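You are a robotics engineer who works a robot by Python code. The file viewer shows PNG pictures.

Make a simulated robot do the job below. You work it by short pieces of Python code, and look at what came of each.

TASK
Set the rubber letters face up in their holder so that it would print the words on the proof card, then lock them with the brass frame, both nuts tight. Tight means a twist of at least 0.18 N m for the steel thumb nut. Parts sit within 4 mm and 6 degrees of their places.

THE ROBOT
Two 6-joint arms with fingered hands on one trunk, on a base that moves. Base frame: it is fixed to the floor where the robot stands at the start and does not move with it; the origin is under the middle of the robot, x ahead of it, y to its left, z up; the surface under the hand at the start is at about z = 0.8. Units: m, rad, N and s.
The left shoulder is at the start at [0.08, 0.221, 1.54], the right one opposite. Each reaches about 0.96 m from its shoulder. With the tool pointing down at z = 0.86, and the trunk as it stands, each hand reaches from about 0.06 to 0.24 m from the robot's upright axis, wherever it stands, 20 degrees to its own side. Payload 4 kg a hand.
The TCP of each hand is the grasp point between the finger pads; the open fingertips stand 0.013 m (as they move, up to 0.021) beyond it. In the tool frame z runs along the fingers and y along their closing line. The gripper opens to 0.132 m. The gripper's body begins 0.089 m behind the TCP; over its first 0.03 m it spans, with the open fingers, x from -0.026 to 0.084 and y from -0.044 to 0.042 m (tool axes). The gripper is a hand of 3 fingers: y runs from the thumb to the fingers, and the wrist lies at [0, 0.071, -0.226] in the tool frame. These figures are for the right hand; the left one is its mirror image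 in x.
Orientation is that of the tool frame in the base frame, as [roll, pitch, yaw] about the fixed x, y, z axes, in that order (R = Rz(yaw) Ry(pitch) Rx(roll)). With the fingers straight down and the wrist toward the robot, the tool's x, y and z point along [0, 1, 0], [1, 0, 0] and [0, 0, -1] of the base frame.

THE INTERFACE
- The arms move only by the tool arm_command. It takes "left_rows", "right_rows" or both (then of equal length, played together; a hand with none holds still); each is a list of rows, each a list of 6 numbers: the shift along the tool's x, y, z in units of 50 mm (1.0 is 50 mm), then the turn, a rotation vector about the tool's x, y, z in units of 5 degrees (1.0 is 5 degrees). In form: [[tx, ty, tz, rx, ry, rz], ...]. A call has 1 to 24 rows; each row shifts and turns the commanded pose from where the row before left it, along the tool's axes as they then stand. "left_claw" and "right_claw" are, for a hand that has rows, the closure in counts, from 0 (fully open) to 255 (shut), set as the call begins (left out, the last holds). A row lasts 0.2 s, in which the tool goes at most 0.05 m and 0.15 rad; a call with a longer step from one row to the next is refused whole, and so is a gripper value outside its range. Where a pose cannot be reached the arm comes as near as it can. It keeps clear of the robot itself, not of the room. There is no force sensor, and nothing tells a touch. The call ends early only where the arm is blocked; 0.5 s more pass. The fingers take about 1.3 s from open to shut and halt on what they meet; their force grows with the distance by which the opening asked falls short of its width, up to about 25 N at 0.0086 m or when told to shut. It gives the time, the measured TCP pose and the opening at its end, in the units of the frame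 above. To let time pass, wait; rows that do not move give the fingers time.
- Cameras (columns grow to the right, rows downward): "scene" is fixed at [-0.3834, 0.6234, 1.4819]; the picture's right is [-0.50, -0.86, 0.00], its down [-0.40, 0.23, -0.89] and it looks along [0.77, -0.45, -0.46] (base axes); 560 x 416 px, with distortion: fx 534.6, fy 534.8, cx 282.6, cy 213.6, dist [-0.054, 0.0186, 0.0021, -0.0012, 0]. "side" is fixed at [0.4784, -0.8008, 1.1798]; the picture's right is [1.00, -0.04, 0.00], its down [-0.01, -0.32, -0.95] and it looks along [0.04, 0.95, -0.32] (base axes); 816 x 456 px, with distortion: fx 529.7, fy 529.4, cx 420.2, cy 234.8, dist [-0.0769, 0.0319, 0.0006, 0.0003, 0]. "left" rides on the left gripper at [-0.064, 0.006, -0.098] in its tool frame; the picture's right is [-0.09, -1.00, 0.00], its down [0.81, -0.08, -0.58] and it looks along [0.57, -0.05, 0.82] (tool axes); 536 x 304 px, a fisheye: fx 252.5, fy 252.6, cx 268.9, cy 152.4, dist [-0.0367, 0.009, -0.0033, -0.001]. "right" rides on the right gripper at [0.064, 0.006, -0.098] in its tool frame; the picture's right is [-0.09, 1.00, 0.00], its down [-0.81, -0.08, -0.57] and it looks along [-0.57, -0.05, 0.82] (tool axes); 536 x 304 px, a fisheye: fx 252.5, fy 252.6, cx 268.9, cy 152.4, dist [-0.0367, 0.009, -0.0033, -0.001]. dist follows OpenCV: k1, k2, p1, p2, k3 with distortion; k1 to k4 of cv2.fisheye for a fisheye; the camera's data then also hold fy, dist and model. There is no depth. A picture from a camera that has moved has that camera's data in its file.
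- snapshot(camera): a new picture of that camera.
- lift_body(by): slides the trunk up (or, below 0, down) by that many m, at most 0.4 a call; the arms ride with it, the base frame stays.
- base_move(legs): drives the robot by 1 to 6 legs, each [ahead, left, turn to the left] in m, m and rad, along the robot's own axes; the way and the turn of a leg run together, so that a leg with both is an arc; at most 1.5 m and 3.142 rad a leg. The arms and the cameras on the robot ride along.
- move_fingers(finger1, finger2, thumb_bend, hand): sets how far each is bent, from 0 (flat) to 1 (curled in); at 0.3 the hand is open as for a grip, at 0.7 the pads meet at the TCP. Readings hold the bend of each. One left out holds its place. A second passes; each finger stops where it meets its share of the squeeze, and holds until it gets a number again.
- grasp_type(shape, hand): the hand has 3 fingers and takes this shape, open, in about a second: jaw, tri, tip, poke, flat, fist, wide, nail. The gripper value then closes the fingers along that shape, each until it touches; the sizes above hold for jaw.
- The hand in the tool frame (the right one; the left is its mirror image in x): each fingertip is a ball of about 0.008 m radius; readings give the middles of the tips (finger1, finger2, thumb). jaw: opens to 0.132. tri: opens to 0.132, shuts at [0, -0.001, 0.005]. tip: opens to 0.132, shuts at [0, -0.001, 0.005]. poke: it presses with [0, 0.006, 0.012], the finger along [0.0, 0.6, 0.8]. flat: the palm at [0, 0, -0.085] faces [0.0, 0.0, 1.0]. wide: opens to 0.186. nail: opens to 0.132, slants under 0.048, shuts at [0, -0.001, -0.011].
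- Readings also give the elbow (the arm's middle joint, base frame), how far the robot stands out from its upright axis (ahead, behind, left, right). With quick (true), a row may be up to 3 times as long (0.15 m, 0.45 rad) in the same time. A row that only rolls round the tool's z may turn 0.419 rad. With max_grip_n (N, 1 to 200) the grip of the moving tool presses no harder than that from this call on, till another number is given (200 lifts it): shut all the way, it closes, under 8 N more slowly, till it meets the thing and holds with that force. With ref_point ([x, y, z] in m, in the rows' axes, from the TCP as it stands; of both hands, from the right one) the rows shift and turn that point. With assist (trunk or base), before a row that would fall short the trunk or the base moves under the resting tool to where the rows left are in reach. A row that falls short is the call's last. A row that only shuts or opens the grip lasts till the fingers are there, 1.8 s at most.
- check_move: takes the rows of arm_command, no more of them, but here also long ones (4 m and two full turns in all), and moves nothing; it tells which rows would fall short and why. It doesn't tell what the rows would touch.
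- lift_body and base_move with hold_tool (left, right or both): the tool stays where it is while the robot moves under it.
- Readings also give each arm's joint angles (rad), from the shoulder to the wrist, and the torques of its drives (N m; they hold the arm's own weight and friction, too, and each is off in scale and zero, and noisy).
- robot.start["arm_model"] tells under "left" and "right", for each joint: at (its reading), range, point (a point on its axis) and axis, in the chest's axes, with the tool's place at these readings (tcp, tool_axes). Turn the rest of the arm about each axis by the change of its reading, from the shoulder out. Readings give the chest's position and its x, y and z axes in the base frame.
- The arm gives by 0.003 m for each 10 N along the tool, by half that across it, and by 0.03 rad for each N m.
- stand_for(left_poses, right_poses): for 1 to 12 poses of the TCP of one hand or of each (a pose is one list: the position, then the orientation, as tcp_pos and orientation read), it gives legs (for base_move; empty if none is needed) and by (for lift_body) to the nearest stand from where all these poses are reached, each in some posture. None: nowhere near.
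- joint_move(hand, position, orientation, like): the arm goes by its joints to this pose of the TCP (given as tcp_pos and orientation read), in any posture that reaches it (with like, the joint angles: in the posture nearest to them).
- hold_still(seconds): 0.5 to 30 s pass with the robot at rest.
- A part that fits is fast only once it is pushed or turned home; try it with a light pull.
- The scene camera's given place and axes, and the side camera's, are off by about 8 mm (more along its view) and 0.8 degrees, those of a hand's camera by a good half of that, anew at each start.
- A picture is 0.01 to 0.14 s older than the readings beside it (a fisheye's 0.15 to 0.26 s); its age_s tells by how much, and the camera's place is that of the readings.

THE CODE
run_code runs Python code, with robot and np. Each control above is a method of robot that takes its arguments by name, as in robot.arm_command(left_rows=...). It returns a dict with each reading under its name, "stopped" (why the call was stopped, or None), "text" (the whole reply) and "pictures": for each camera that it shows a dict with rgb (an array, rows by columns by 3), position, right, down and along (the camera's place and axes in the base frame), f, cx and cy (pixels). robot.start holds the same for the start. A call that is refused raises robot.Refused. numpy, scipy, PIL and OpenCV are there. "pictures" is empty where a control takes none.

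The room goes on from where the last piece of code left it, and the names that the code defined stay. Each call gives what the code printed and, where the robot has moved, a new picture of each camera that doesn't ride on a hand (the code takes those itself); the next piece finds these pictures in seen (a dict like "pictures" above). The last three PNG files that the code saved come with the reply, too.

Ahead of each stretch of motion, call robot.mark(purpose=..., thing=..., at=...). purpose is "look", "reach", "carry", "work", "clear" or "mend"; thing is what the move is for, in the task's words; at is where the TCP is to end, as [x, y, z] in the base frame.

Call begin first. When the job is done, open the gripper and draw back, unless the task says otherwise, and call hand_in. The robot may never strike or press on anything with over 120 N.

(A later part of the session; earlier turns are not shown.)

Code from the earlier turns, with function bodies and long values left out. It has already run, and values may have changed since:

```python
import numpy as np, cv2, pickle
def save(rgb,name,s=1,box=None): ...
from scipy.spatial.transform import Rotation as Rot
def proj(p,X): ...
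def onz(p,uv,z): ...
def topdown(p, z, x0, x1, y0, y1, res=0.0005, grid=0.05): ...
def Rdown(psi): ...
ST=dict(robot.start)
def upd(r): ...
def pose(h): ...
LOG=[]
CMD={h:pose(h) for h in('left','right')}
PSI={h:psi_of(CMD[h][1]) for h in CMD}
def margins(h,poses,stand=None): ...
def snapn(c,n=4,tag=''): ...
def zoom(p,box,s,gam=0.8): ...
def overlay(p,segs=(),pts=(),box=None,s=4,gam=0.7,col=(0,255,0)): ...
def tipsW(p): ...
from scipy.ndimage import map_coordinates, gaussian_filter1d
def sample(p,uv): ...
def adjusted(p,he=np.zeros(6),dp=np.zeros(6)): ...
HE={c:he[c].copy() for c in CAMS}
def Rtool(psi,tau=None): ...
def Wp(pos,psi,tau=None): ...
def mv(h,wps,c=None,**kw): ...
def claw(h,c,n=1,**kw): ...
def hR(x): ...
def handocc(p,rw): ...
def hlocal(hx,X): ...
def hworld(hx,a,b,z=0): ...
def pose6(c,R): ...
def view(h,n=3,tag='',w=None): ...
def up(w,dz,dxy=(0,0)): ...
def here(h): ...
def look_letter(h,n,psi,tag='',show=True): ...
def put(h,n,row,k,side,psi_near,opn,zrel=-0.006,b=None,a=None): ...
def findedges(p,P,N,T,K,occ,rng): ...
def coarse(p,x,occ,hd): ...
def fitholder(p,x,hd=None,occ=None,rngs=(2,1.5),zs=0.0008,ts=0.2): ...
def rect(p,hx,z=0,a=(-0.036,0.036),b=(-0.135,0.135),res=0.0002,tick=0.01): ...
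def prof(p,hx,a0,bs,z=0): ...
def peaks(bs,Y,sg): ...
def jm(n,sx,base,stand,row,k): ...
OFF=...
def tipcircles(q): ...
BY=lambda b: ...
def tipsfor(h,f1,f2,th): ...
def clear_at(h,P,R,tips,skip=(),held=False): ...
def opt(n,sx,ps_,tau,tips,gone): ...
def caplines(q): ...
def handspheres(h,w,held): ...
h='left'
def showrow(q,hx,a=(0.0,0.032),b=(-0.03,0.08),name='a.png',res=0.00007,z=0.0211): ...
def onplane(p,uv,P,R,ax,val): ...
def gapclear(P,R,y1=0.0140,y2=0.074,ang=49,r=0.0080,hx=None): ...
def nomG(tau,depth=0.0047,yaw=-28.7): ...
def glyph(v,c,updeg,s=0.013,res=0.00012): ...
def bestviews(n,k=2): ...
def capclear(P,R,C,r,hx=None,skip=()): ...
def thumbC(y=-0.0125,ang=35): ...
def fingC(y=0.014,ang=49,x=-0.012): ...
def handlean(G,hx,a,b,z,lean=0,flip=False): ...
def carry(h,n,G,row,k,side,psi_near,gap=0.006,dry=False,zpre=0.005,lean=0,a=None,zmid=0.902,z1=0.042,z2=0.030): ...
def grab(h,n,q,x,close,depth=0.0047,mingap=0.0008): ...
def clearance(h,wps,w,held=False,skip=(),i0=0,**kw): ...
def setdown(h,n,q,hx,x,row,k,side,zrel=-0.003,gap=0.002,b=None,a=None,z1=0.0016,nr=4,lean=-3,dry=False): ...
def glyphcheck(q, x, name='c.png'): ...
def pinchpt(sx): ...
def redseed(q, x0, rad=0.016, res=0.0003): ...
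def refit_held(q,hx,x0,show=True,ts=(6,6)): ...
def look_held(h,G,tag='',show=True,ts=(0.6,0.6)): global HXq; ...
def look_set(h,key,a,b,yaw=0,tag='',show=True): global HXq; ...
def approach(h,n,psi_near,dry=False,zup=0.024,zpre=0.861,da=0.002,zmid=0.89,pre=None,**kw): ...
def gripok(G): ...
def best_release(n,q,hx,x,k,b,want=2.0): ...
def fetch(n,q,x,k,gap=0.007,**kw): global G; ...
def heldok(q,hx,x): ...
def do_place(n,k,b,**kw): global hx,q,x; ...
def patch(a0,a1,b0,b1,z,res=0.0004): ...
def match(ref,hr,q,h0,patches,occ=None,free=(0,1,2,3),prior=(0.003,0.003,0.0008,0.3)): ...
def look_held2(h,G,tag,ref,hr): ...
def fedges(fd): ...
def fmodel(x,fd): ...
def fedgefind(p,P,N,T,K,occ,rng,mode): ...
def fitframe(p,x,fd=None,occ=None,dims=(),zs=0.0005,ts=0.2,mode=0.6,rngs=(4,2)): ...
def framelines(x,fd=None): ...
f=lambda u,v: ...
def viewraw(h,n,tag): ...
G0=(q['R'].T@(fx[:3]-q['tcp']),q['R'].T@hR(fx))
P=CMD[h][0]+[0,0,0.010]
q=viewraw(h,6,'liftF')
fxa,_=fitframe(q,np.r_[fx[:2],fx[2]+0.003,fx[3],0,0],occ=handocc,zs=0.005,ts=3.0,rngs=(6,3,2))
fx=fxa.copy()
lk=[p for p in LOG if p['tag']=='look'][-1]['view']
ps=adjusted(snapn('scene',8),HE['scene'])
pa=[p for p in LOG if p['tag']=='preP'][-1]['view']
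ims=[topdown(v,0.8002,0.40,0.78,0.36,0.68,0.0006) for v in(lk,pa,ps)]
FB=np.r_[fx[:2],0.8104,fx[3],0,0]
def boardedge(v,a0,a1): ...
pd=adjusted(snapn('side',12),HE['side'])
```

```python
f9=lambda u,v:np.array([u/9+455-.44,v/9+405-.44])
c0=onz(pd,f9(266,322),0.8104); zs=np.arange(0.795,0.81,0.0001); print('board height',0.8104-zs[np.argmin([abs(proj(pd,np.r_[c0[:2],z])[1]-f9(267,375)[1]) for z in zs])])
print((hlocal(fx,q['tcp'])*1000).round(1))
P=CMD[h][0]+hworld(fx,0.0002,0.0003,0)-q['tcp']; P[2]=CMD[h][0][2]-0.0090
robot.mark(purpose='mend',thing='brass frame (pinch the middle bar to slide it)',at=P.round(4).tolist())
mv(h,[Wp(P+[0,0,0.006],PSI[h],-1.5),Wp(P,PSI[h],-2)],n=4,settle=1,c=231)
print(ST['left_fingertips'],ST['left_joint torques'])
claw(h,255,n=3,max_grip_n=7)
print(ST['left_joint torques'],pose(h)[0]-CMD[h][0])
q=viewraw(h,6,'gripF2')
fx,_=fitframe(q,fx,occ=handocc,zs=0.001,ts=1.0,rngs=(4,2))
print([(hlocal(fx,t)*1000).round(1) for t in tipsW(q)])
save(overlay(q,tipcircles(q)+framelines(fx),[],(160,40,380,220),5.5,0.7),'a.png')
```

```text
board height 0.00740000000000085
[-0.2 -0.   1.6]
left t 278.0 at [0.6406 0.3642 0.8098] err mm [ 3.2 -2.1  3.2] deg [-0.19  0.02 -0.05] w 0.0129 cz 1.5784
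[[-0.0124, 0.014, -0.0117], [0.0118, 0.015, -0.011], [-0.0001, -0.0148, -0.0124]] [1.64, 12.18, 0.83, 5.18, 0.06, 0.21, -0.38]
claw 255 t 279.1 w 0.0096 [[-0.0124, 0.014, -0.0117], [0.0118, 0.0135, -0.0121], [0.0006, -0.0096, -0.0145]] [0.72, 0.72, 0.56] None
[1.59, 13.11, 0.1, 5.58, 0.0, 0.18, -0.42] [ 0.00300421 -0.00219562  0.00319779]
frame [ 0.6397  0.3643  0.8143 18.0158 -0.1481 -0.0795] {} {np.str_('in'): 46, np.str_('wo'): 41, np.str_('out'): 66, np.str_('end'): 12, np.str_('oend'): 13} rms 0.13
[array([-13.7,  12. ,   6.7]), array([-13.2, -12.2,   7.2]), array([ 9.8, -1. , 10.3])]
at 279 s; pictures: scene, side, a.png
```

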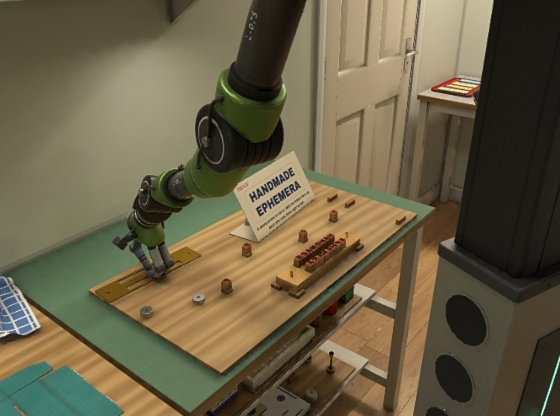

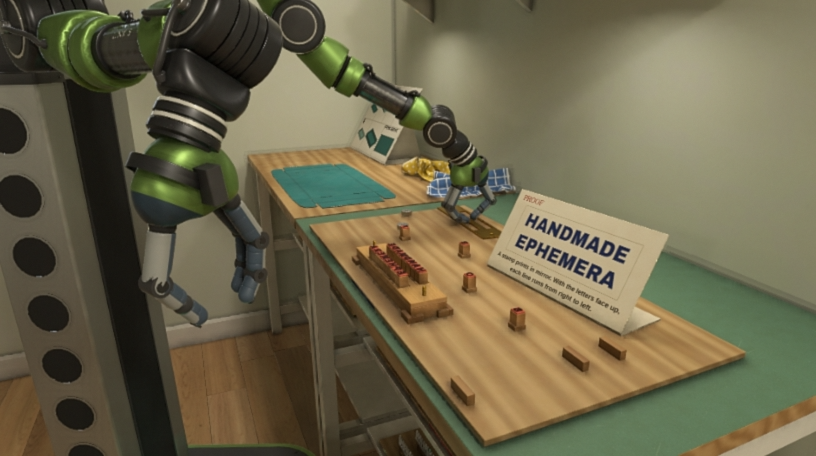

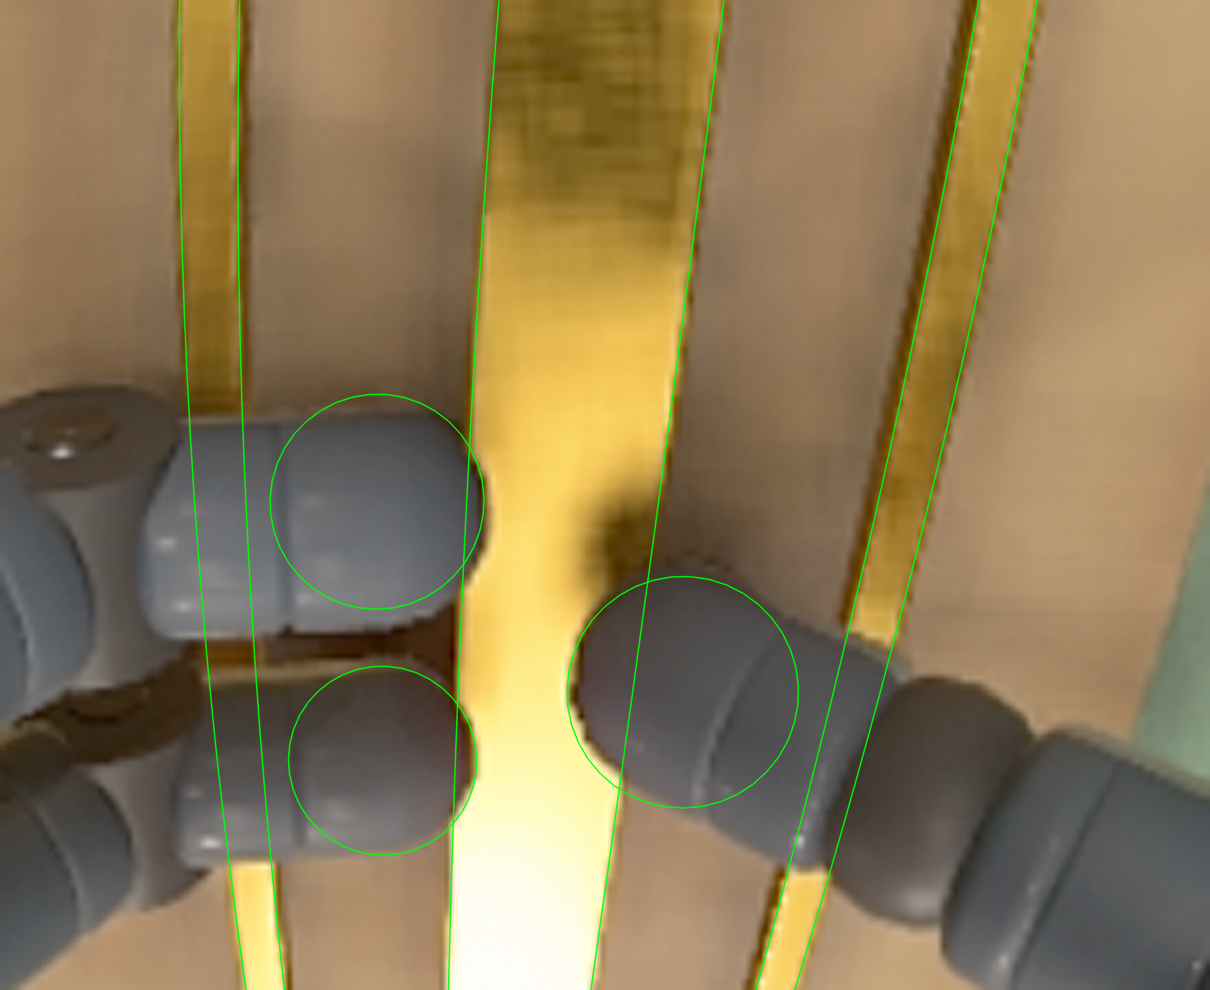

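```python
q=viewraw(h,10,'gripF2b'); qo=[p for p in LOG if p['tag']=='gripF2'][-1]['view']; qa=[p for p in LOG if p['tag']=='atF'][-1]['view']
save(np.hstack([zoom(v,(200,105,330,205),4.3,0.45) for v in(qa,qo,q)]),'a.png')
pd=adjusted(snapn('side',16),HE['side']); ps=adjusted(snapn('scene',16),HE['scene'])
save(np.hstack([zoom(pd,(440,190,500,240),13,0.6),zoom(ps,(125,245,185,295),13,0.6)]),'b.png')
nE=np.array([np.cos(np.radians(111.45)),np.sin(np.radians(111.45))]); pE=hworld(FB,-0.05,0.1245,0)[:2]
def inside(xy): return float((pE-xy[:2])@nE)
Ct=hworld(FB,-0.035,0.116,0); print(Ct,inside(Ct))
for hd in(26,28,31):
    g=Ct[:2]+0.034*np.array([-np.sin(np.radians(hd)),np.cos(np.radians(hd))])
    print(hd,[ (z,round(margins(h,[(np.r_[xy,z],Rtool(hd-180,0))])[0][0],3)) for xy,z in((Ct[:2],0.807),(g,0.812),(g,0.845),(g,0.88))])
```

```text
[0.5691819  0.46481668 0.8104    ] 0.009395057999029515
26 [(0.807, np.float64(-0.012)), (0.812, np.float64(-0.079)), (0.845, np.float64(-0.09)), (0.88, np.float64(-0.096))]
28 [(0.807, np.float64(0.08)), (0.812, np.float64(-0.111)), (0.845, np.float64(-0.116)), (0.88, np.float64(-0.119))]
31 [(0.807, np.float64(0.213)), (0.812, np.float64(0.023)), (0.845, np.float64(-0.005)), (0.88, np.float64(-0.022))]
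at 279 s; pictures: a.png, b.png
```

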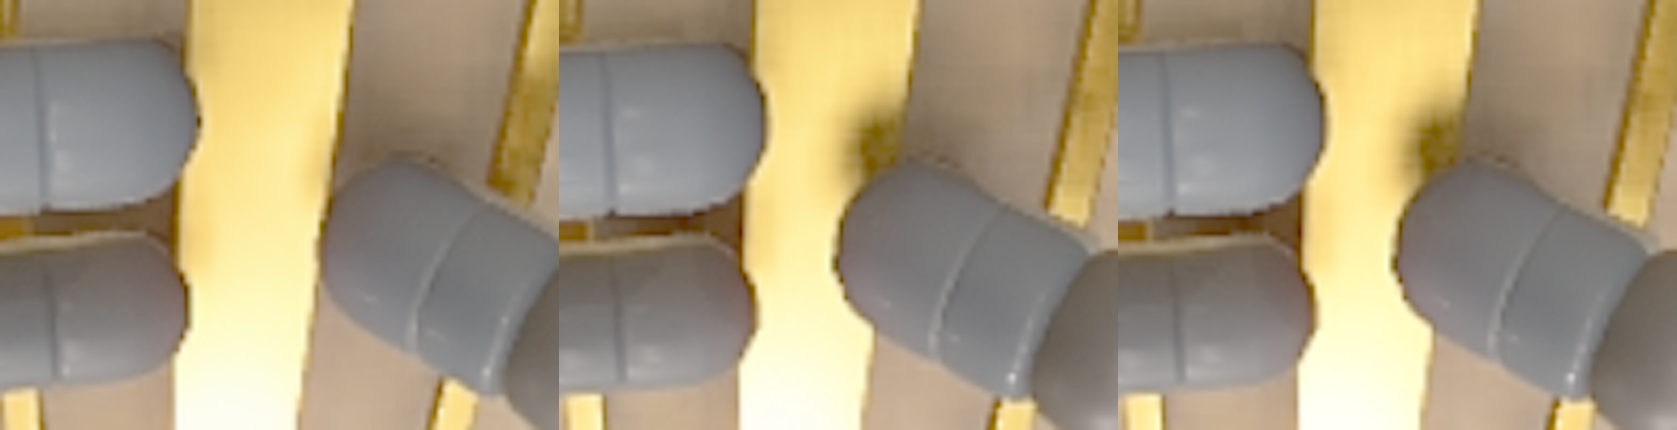

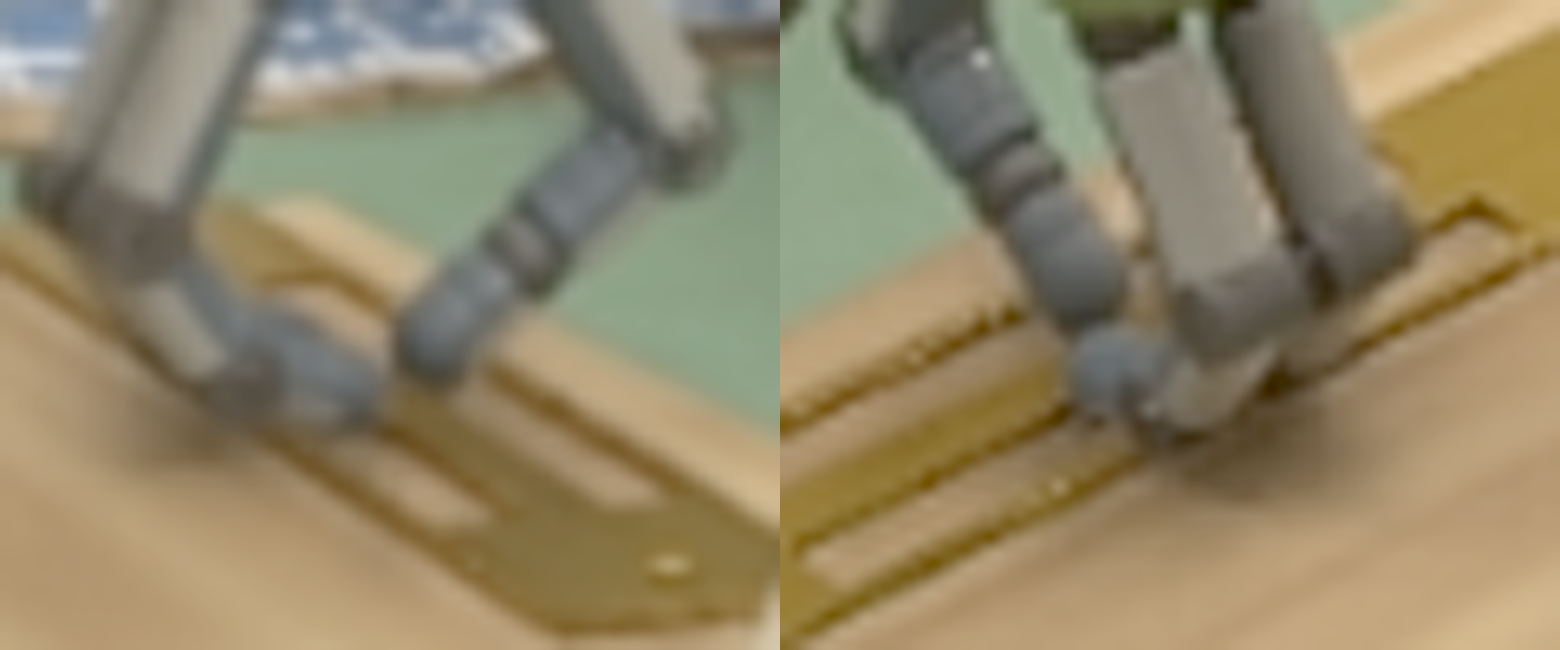

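```python
Ct=hworld(FB,-0.015,0.1175,0); print(Ct,inside(Ct)); HDT=35.0
for hd in(33,35,37):
    g=Ct[:2]+0.039*np.array([-np.sin(np.radians(hd)),np.cos(np.radians(hd))])
    print(hd,[ (z,round(margins(h,[(np.r_[xy,z],Rtool(hd-180,0))])[0][0],3)) for xy,z in((Ct[:2],0.807),(g,0.812),(g,0.845),(g,0.88))])
t=0.35; d=np.r_[(Ct-fx[:3])[:2]*t,0]
wp=Wp(CMD[h][0]+d,PSI[h]+(HDT-fx[3])*t,-2)
robot.mark(purpose='carry',thing='brass frame (slide it to the edge of the board)',at=wp[0].round(4).tolist())
mv(h,[wp],n=5,settle=3)
print(ST['left_fingertips'],ST['left_joint torques'])
q=viewraw(h,6,'dragF1')
save(zoom(q,(130,0,410,304),3.4,0.7),'a.png')
fxb,_=fitframe(q,np.r_[fx[:3]+d,fx[3]+(HDT-fx[3])*t,0,0],occ=handocc,zs=0.001,ts=0.5,rngs=(7,4,2))
print([(hlocal(fxb,t_)*1000).round(1) for t_ in tipsW(q)])
save(overlay(q,framelines(fxb),[],(130,0,410,304),3.4,0.7),'a.png')
```

```text
[0.58774361 0.47241359 0.8104    ] 0.00911214510391787
33 [(0.807, np.float64(0.326)), (0.812, np.float64(0.104)), (0.845, np.float64(0.058)), (0.88, np.float64(0.031))]
35 [(0.807, np.float64(0.412)), (0.812, np.float64(0.192)), (0.845, np.float64(0.131)), (0.88, np.float64(0.095))]
37 [(0.807, np.float64(0.493)), (0.812, np.float64(0.277)), (0.845, np.float64(0.203)), (0.88, np.float64(0.159))]
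left t 280.8 at [0.6218 0.4006 0.8098] err mm [ 2.6 -3.5  3.2] deg [ 0.05  0.04 -0.04] w 0.0092 cz 1.5761
[[-0.0123, 0.013, -0.0117], [0.0124, 0.0148, -0.0117], [0.0005, -0.0099, -0.0136]] [2.86, 11.88, -0.31, 4.85, -0.68, -0.52, -0.71]
frame [ 0.6216  0.3994  0.8141 22.9372  0.0711  0.0838] {} {np.str_('in'): 48, np.str_('wo'): 42, np.str_('out'): 67, np.str_('end'): 12, np.str_('oend'): 13} rms 0.13
[array([-12.9,  13.1,   6.9]), array([-14.3, -11.6,   6.9]), array([10.1,  0.7,  9.7])]
at 281 s; pictures: scene, side, a.png
```

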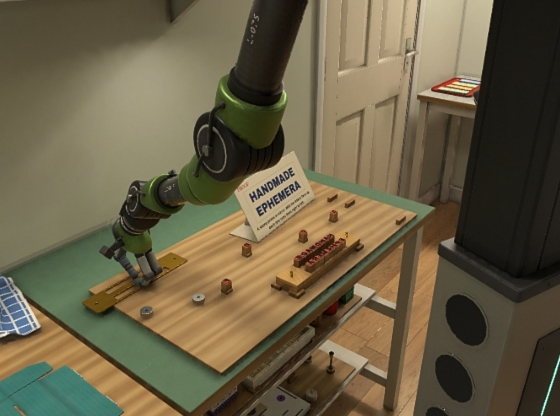

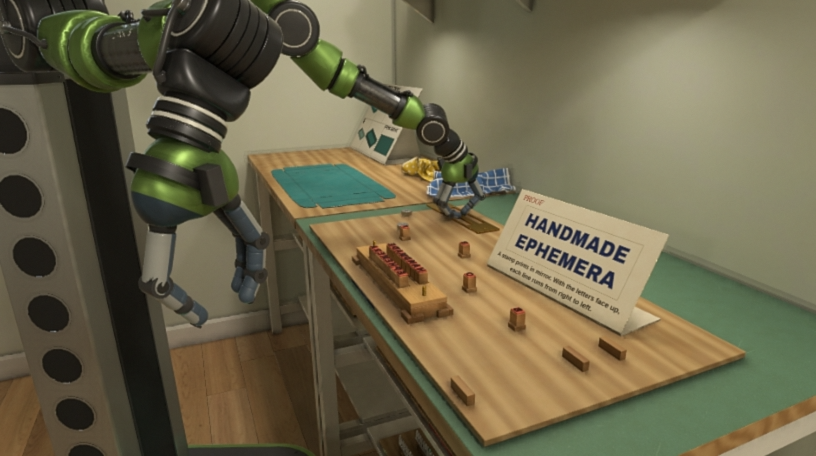

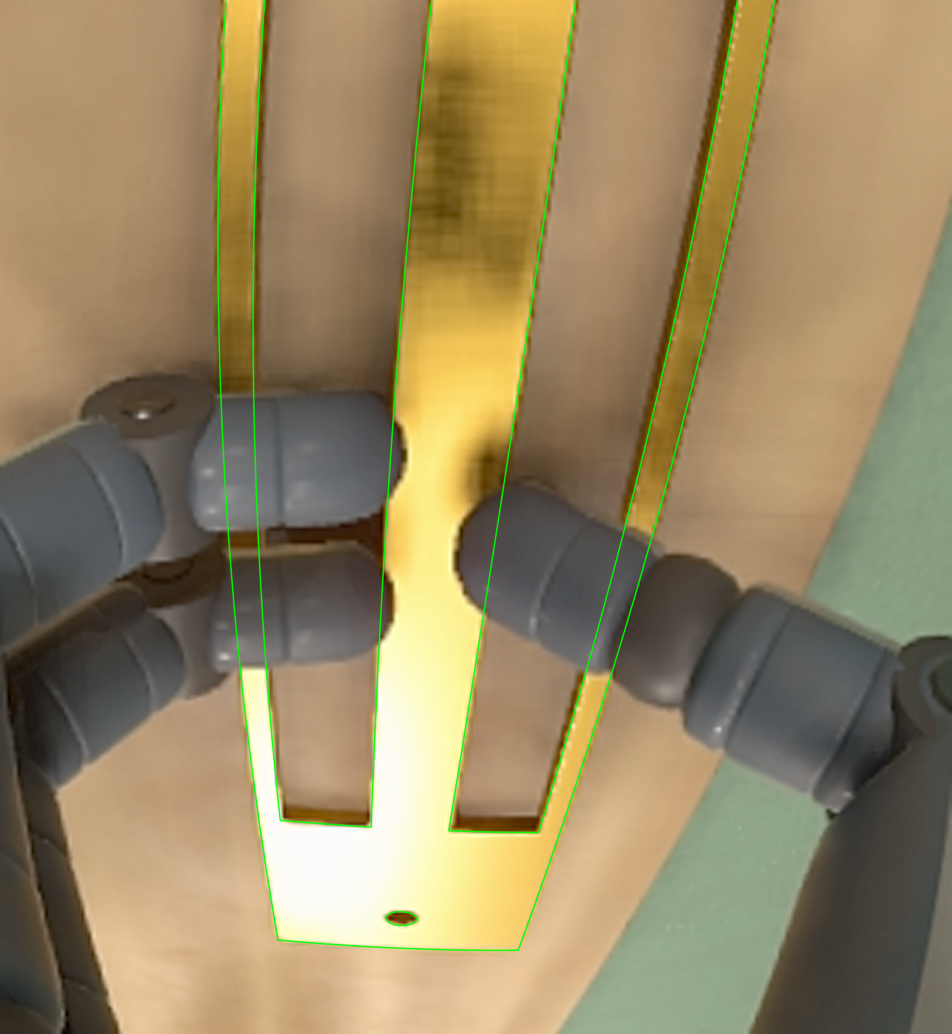

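```python
fx=fxb.copy(); fx[4:]=0
d=np.r_[(Ct-fx[:3])[:2],0]
wp=Wp(CMD[h][0]+d,PSI[h]+(HDT+1.0-fx[3]),-2)
robot.mark(purpose='carry',thing='brass frame (slide it to the edge of the board)',at=wp[0].round(4).tolist())
mv(h,[wp],n=8,settle=3)
print(ST['left_fingertips'],ST['left_joint torques'])
q=viewraw(h,6,'dragF2')
fxb,_=fitframe(q,np.r_[fx[:3]+d,HDT,0,0],occ=handocc,zs=0.001,ts=0.5,rngs=(7,4,2))
print([(hlocal(fxb,t_)*1000).round(1) for t_ in tipsW(q)],'inside',inside(fxb))
eline=[np.r_[pE+s*np.array([nE[1],-nE[0]]),0.8104] for s in(-0.1,0.1)]
save(overlay(q,framelines(fxb)+[eline],[],(80,0,460,304),3.4,0.7),'a.png')
```

```text
left t 283.1 at [0.5895 0.4748 0.8095] err mm [ 4.1 -2.4  2.9] deg [ 0.01 -0.4   0.02] w 0.0092 cz 1.576
[[-0.0123, 0.013, -0.0117], [0.0124, 0.0148, -0.0117], [0.0005, -0.0099, -0.0136]] [3.37, 10.4, 0.19, 4.99, -0.81, -0.61, -0.77]
frame [ 0.59    0.4728  0.8139 36.1486 -0.0173  0.2354] {} {np.str_('in'): 49, np.str_('wo'): 43, np.str_('out'): 62, np.str_('end'): 12, np.str_('oend'): 7} rms 0.14
[array([-12.9,  14.1,   6.7]), array([-14.4, -10.7,   6.7]), array([10. ,  1.6,  9.6])] inside 0.009571126552551545
at 283 s; pictures: scene, side, a.png
```

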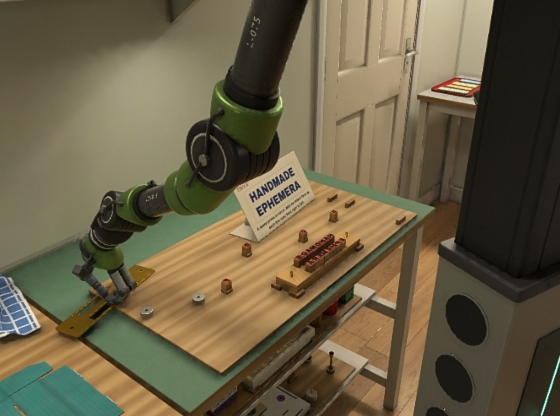

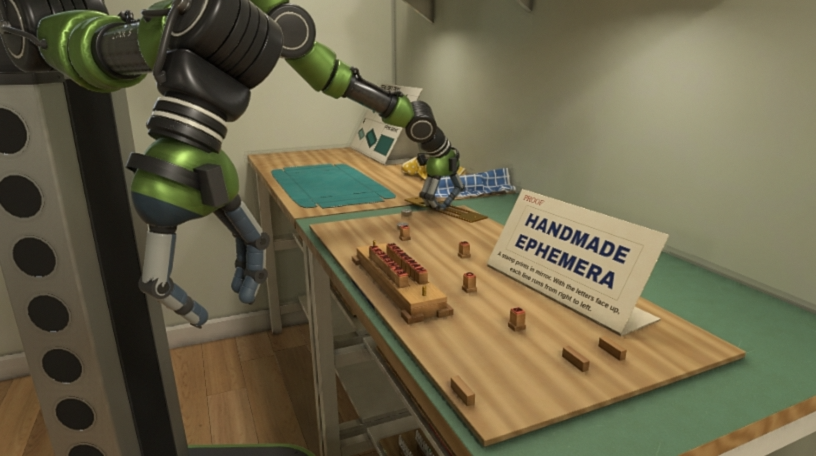

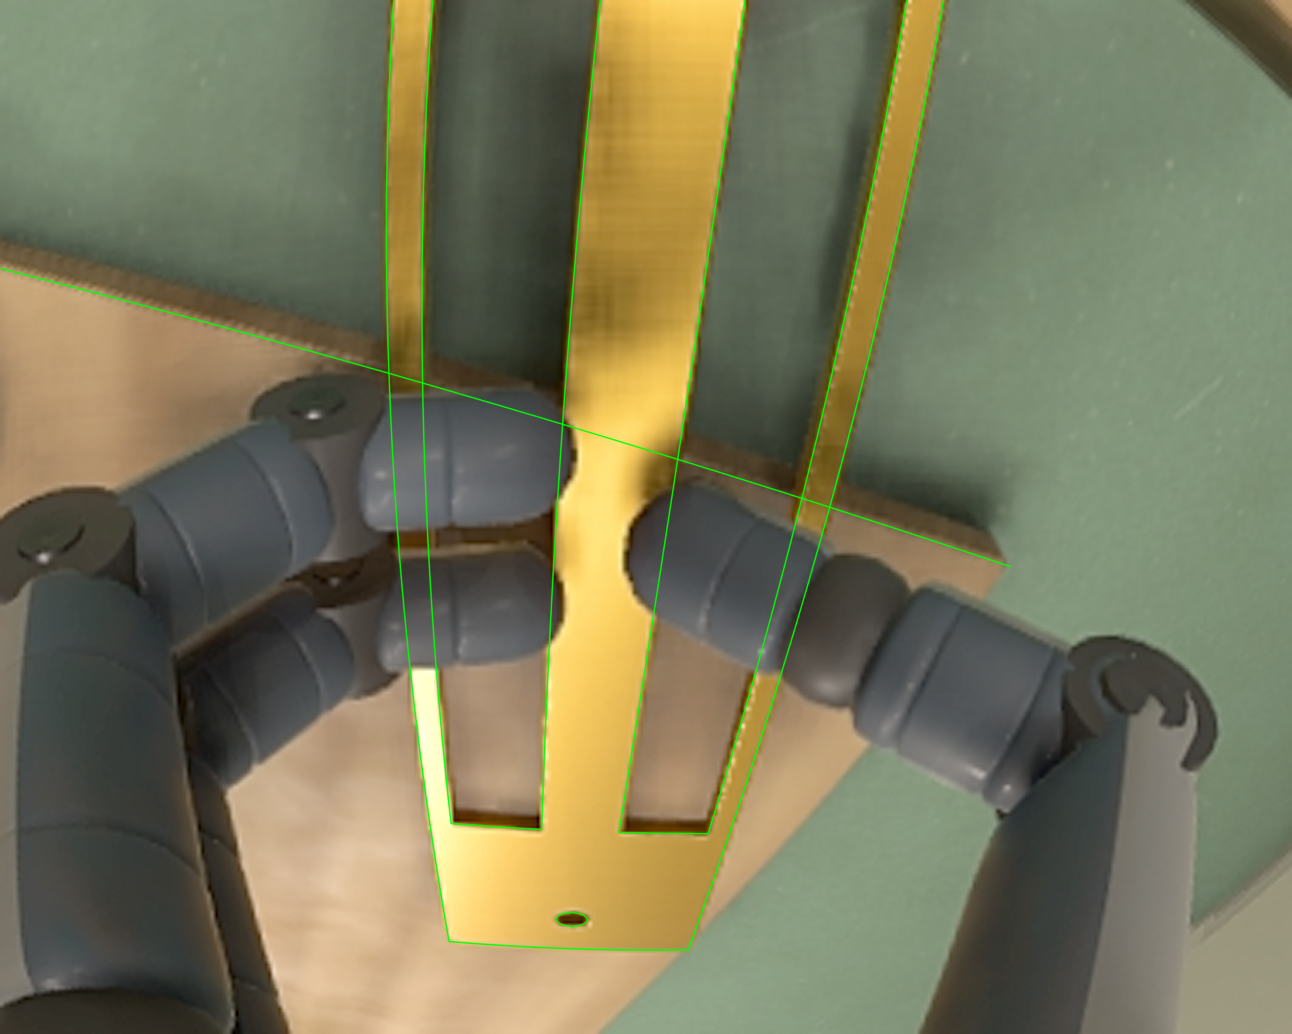

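```python
fx=fxb.copy(); fx[4:]=0; fx[2]=0.8138
off=np.array([0.0022,-0.0016,0.0])
g=hworld(fx,0,0.0415,0); P=np.r_[g[:2],0.846]-off
w=[Wp(CMD[h][0]+[0,0,0.016],PSI[h],-1),Wp(P,fx[3]-180,0.6)]
print(mv(h,w,dry=True))
robot.mark(purpose='reach',thing='brass frame (overhanging part)',at=P.round(4).tolist())
mv(h,w,n=5,settle=0,c=226)
r=upd(robot.grasp_type(shape='jaw',hand=h)); print(ST['left_fingertips'])
q=view(h,4,'preF4'); q['tips']=np.array(ST[h+'_fingertips'])
fx,_=fitframe(q,fx,occ=handocc,zs=0.0005,ts=0.3,rngs=(5,3,2))
print((hlocal(fx,q['tcp'])*1000).round(1),'inside',inside(fx),OFF[h])
save(overlay(q,framelines(fx)+[eline],[],(0,0,536,304),2.8,0.7),'a.png')
```

```text
left rows 3 least margin 0.138 joint 6 row 2 jump 0.20 end [ 0.47  0.19  0.    1.06 -0.18 -0.58 -2.86] min q4 0.87
every row is in reach
left t 284.6 at [0.5631 0.5056 0.8467] err mm [-0.3 -2.3  0.7] deg [ 0.06 -0.09 -0.18] w 0.0146 cz 1.5763
[[-0.0121, 0.0718, 0.0066], [0.0124, 0.0711, 0.0062], [0.0003, -0.0731, 0.0039]]
frame [ 0.5882  0.4731  0.8143 36.7083 -0.089   0.087 ] {} {np.str_('in'): 70, np.str_('wo'): 70, np.str_('out'): 113, np.str_('end'): 24, np.str_('oend'): 13} rms 0.20
[ 0.7 40.7 32.2] inside 0.008657653915463186 [ 0.00104236 -0.00177249  0.0004489 ]
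at 286 s; pictures: scene, side, a.png
```

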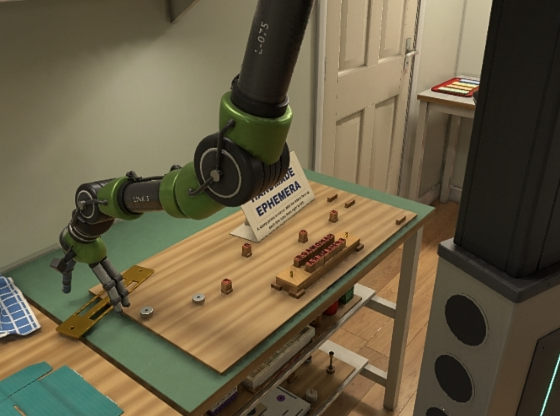

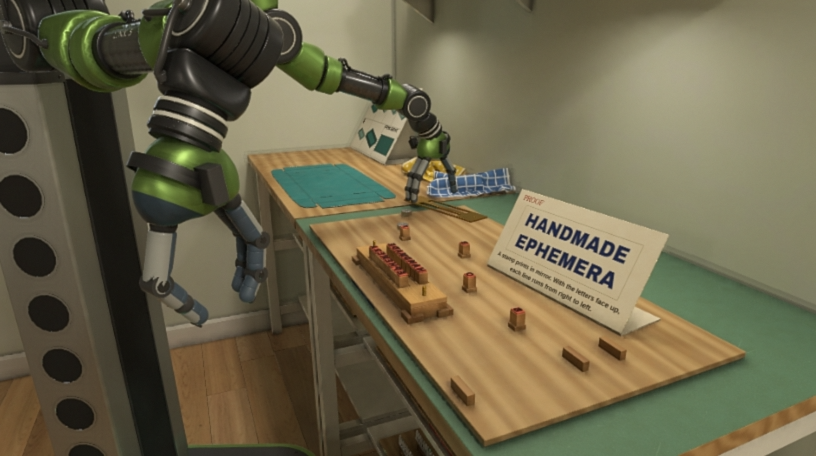

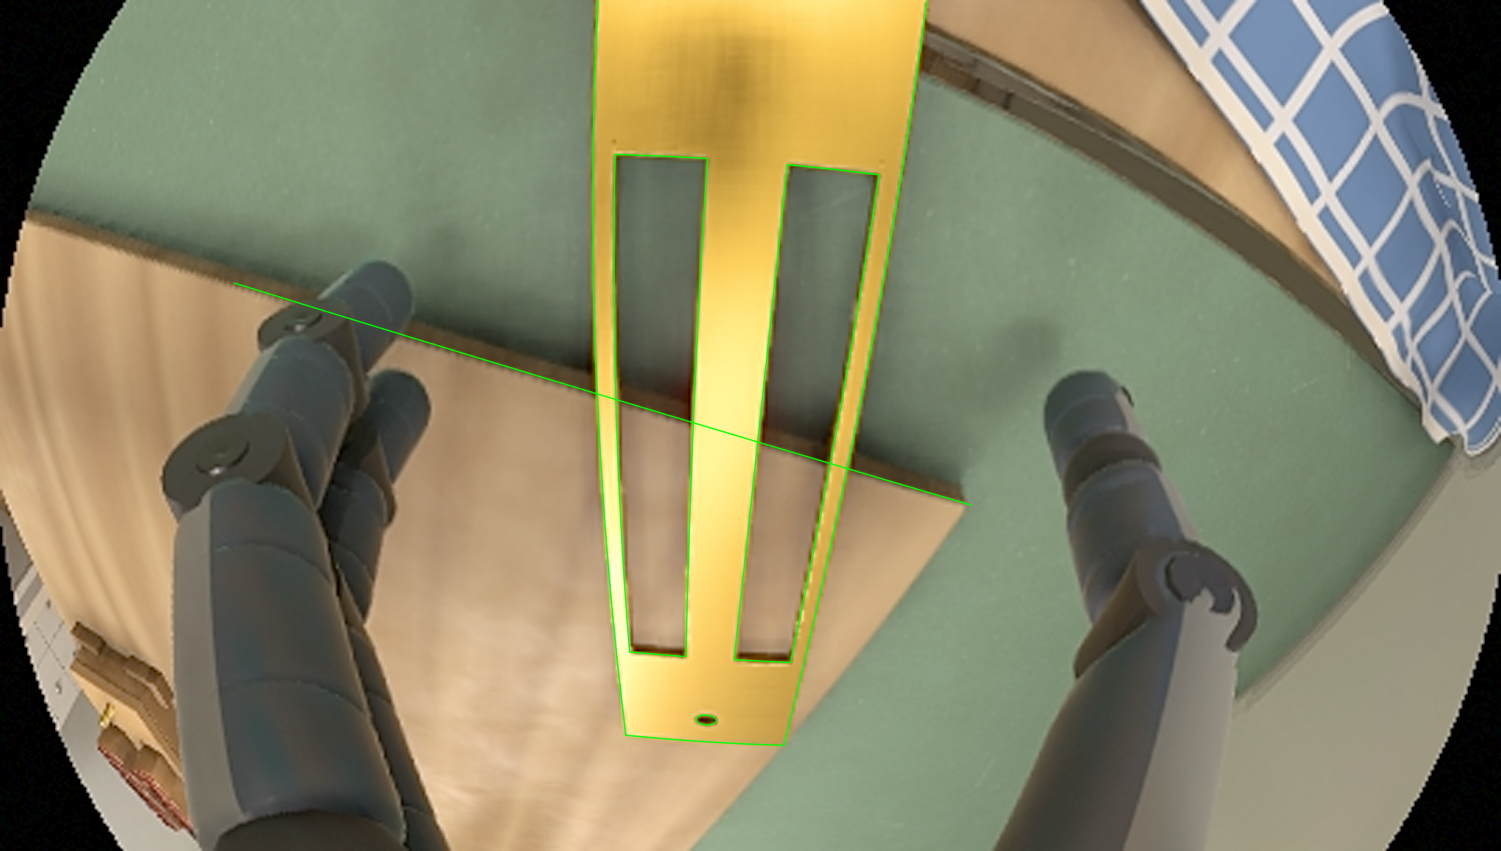

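```python
g=hworld(fx,0,0.041,0.0041); P=g-(q['tcp']-q['cmd'][0])
robot.mark(purpose='reach',thing='brass frame (overhanging part)',at=P.round(4).tolist())
mv(h,[Wp(P+[0,0,0.016],fx[3]-180,0.6),Wp(P,fx[3]-180,0.6)],n=7,settle=3,c=127,max_grip_n=25)
print(ST['left_fingertips'],ST['left_joint torques'])
q=viewraw(h,6,'atF4')
fx,_=fitframe(q,fx,occ=handocc,zs=0.001,ts=0.3,rngs=(5,3,2))
print([(hlocal(fx,t_)*1000).round(1) for t_ in tipsW(q)])
save(overlay(q,framelines(fx)+tipcircles(q),[],(80,0,460,304),3.4,0.7),'a.png')
```

```text
left t 287.7 at [0.5646 0.5055 0.8179] err mm [ 2.  -2.2  0. ] deg [ 0.16 -0.02 -0.05] w 0.066 cz 1.5763
[[-0.0117, 0.0405, 0.0044], [0.0118, 0.0409, 0.0046], [0.0, -0.0417, 0.0039]] [1.21, 13.94, -0.3, 7.9, -0.23, 0.21, -0.48]
frame [ 0.5892  0.4727  0.8138 36.7599  0.0264  0.2482] {} {np.str_('in'): 70, np.str_('wo'): 70, np.str_('out'): 109, np.str_('end'): 24, np.str_('oend'): 7} rms 0.20
[array([-40.5,  52.8,  -0.1]), array([-41. ,  29.3,  -0.3]), array([41.6, 40.9,  0. ])]
at 288 s; pictures: scene, side, a.png
```

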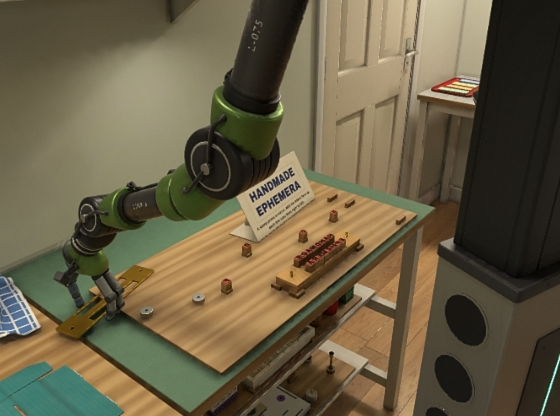

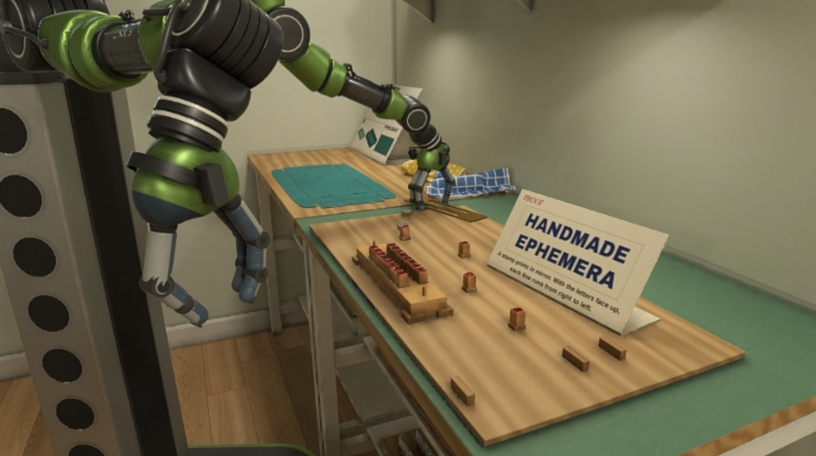

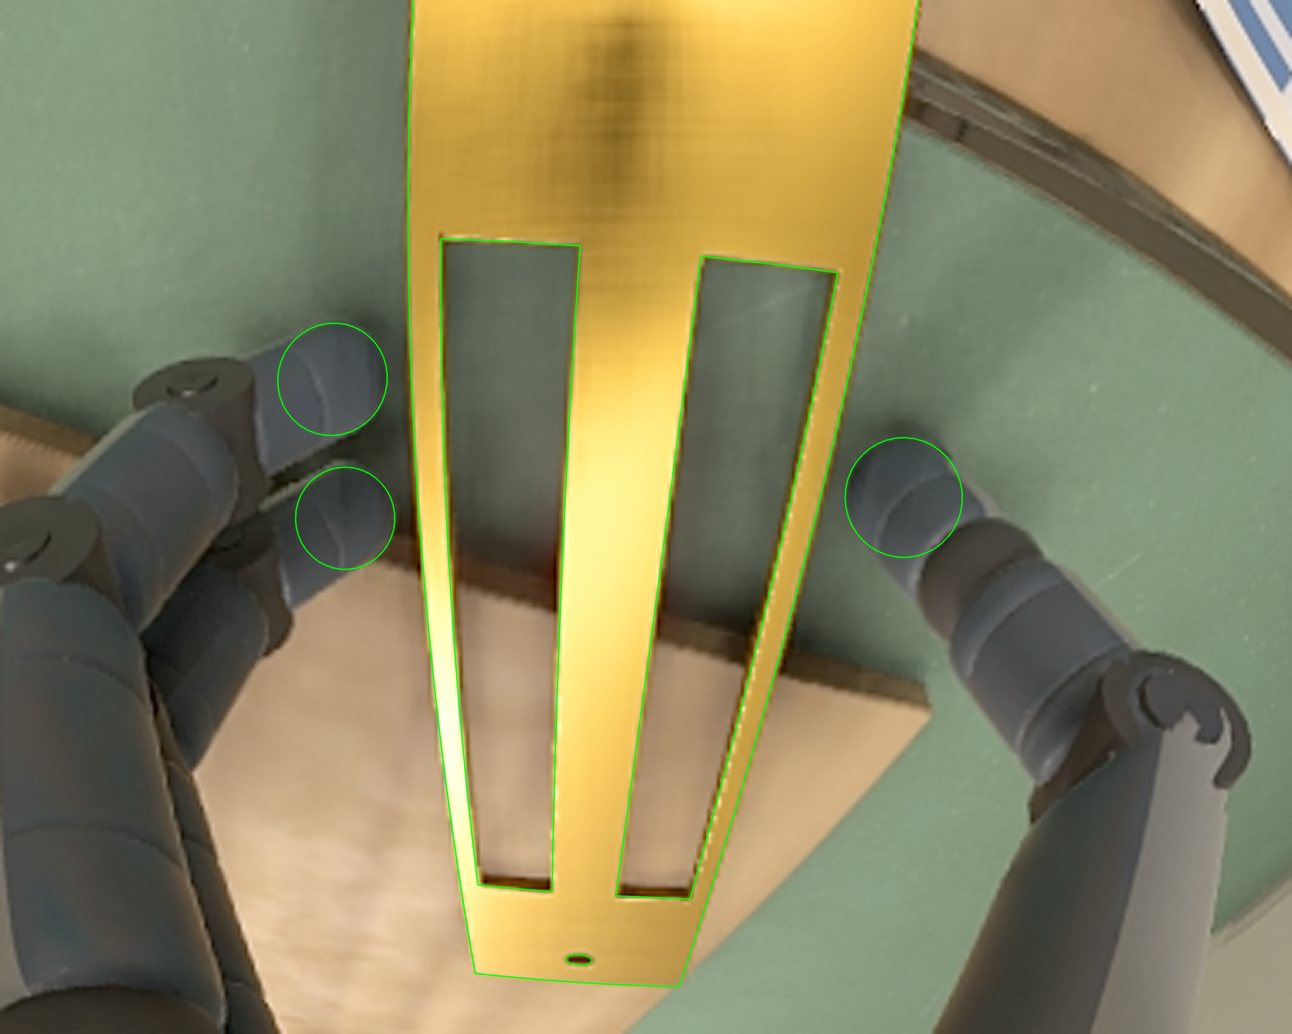

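```python
robot.mark(purpose='work',thing='brass frame (grip)',at=CMD[h][0].round(4).tolist())
mv(h,[up(here(h),-0.0006)],n=1,settle=4,c=255,max_grip_n=25)
print(ST['left_fingertips'],ST['left_joint torques'])
q=viewraw(h,4,'gripF4')
fx,_=fitframe(q,fx,occ=handocc,zs=0.001,ts=1.0,rngs=(4,2))
TP=np.array([hlocal(fx,t_) for t_ in tipsW(q)]); print((TP*1000).round(1))
GF=(q['R'].T@(fx[:3]-q['tcp']),q['R'].T@hR(fx)); print((GF[0]*1000).round(1),np.degrees(Rot.from_matrix(GF[1]@(Rdown(-180).T).T).as_rotvec()).round(2))
save(overlay(q,framelines(fx)+tipcircles(q),[],(80,0,460,304),3.4,0.7),'a.png')
```

```text
left t 289.7 at [0.5639 0.5059 0.8166] err mm [ 1.3 -1.8 -0.7] deg [ 0.09  0.07 -0.05] w 0.0523 cz 1.5763
[[-0.0114, 0.0352, 0.0043], [0.012, 0.0354, 0.0049], [-0.0001, -0.0342, 0.0035]] [0.72, 14.99, -0.42, 8.64, -0.11, 0.48, -0.4]
frame [ 0.588   0.4722  0.814  36.7971  0.0612  0.3028] {} {np.str_('in'): 70, np.str_('wo'): 62, np.str_('out'): 99, np.str_('end'): 24, np.str_('oend'): 8} rms 0.19
[[-34.3  53.   -1.5]
 [-34.6  29.6  -2.1]
 [ 35.1  41.5  -1.1]]
[41.5  0.8  2.6] [ 0.3   0.05 -0.14]
at 290 s; pictures: scene, side, a.png
```

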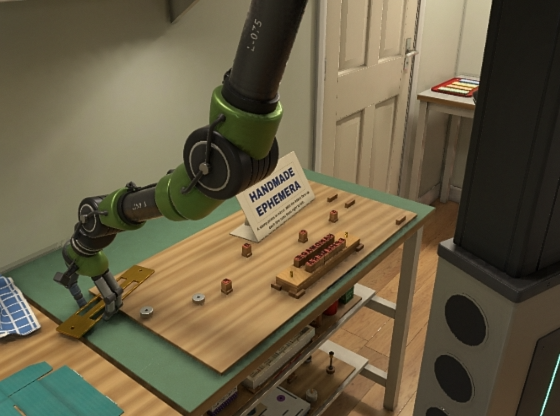

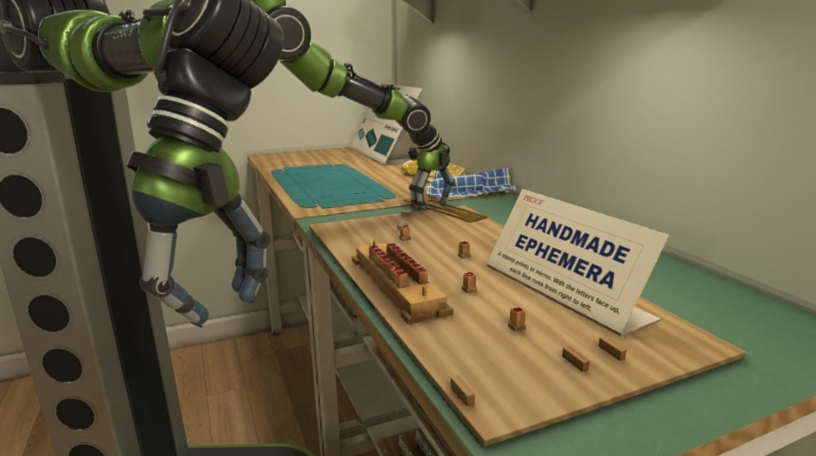

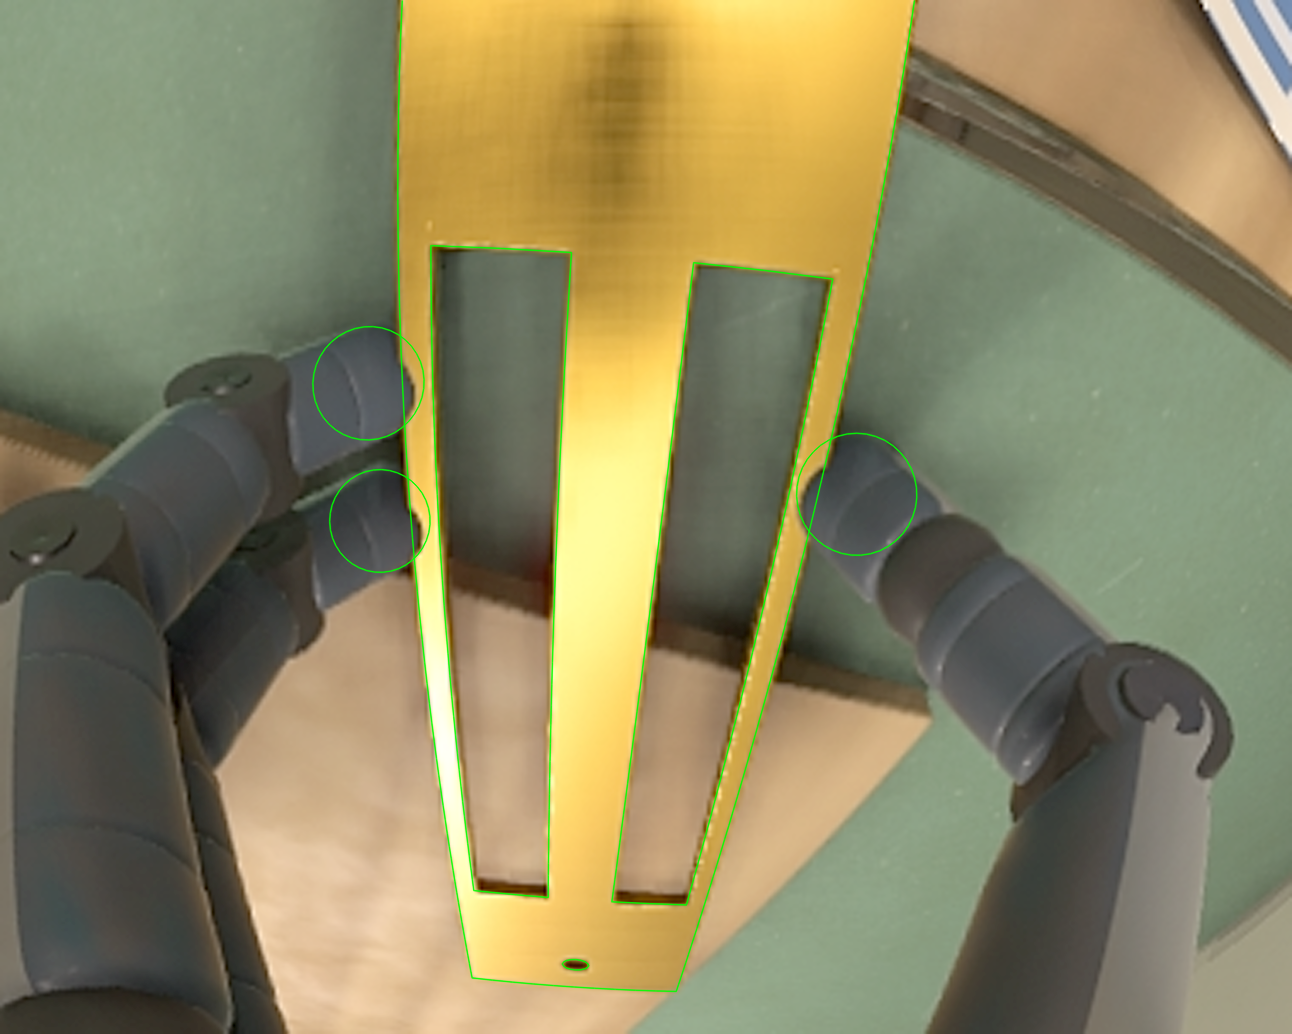

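```python
w0=here(h); wp=(w0[0]+[0,0,0.015],w0[1],w0[2]+[0,np.radians(1.5),0])
robot.mark(purpose='carry',thing='brass frame (lift)',at=wp[0].round(4).tolist())
mv(h,[wp],n=4,settle=3)
print(ST['left_fingertips'],ST['left_joint torques'])
def frame_in_hand(q,GF,rngs=(6,3,2),mode=0.6,occ=None,ts=3):
    x0=pose6(q['tcp']+q['R']@GF[0],q['R']@GF[1])
    x,_=fitframe(q,x0,occ=occ or handocc,zs=0.003,ts=ts,rngs=rngs,mode=mode)
    G_=(q['R'].T@(x[:3]-q['tcp']),q['R'].T@hR(x)); print('in hand',(G_[0]*1000).round(2),np.degrees(Rot.from_matrix(G_[1]@Rdown(-180)).as_rotvec()).round(2),'tips',(np.array([hlocal(x,t_) for t_ in tipsW(q)])*1000).round(1).tolist())
    return x,G_
q=viewraw(h,4,'liftF4')
fx,GF1=frame_in_hand(q,GF,rngs=(9,5,3,2))
save(overlay(q,framelines(fx),[],(80,0,460,304),3.4,0.7),'a.png')
```

```text
left t 291.2 at [0.5633 0.5054 0.8325] err mm [ 0.7 -2.3  0.2] deg [-0.01  0.22 -0.12] w 0.0523 cz 1.5766
[[-0.0114, 0.0352, 0.0043], [0.012, 0.0354, 0.0049], [-0.0001, -0.0342, 0.0035]] [1.04, 15.66, 0.28, 8.33, -0.14, 0.57, -0.41]
frame [ 0.5875  0.4714  0.8259 36.6894  5.0616  0.0621] {} {np.str_('in'): 70, np.str_('wo'): 61, np.str_('out'): 87, np.str_('end'): 24, np.str_('oend'): 6} rms 0.20
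in hand [41.52  0.71  7.65] [ 0.71 -6.44 -0.13] tips [[-34.4, 53.1, -2.2], [-34.6, 29.7, -0.2], [35.0, 41.7, -1.0]]
at 291 s; pictures: scene, side, a.png
```

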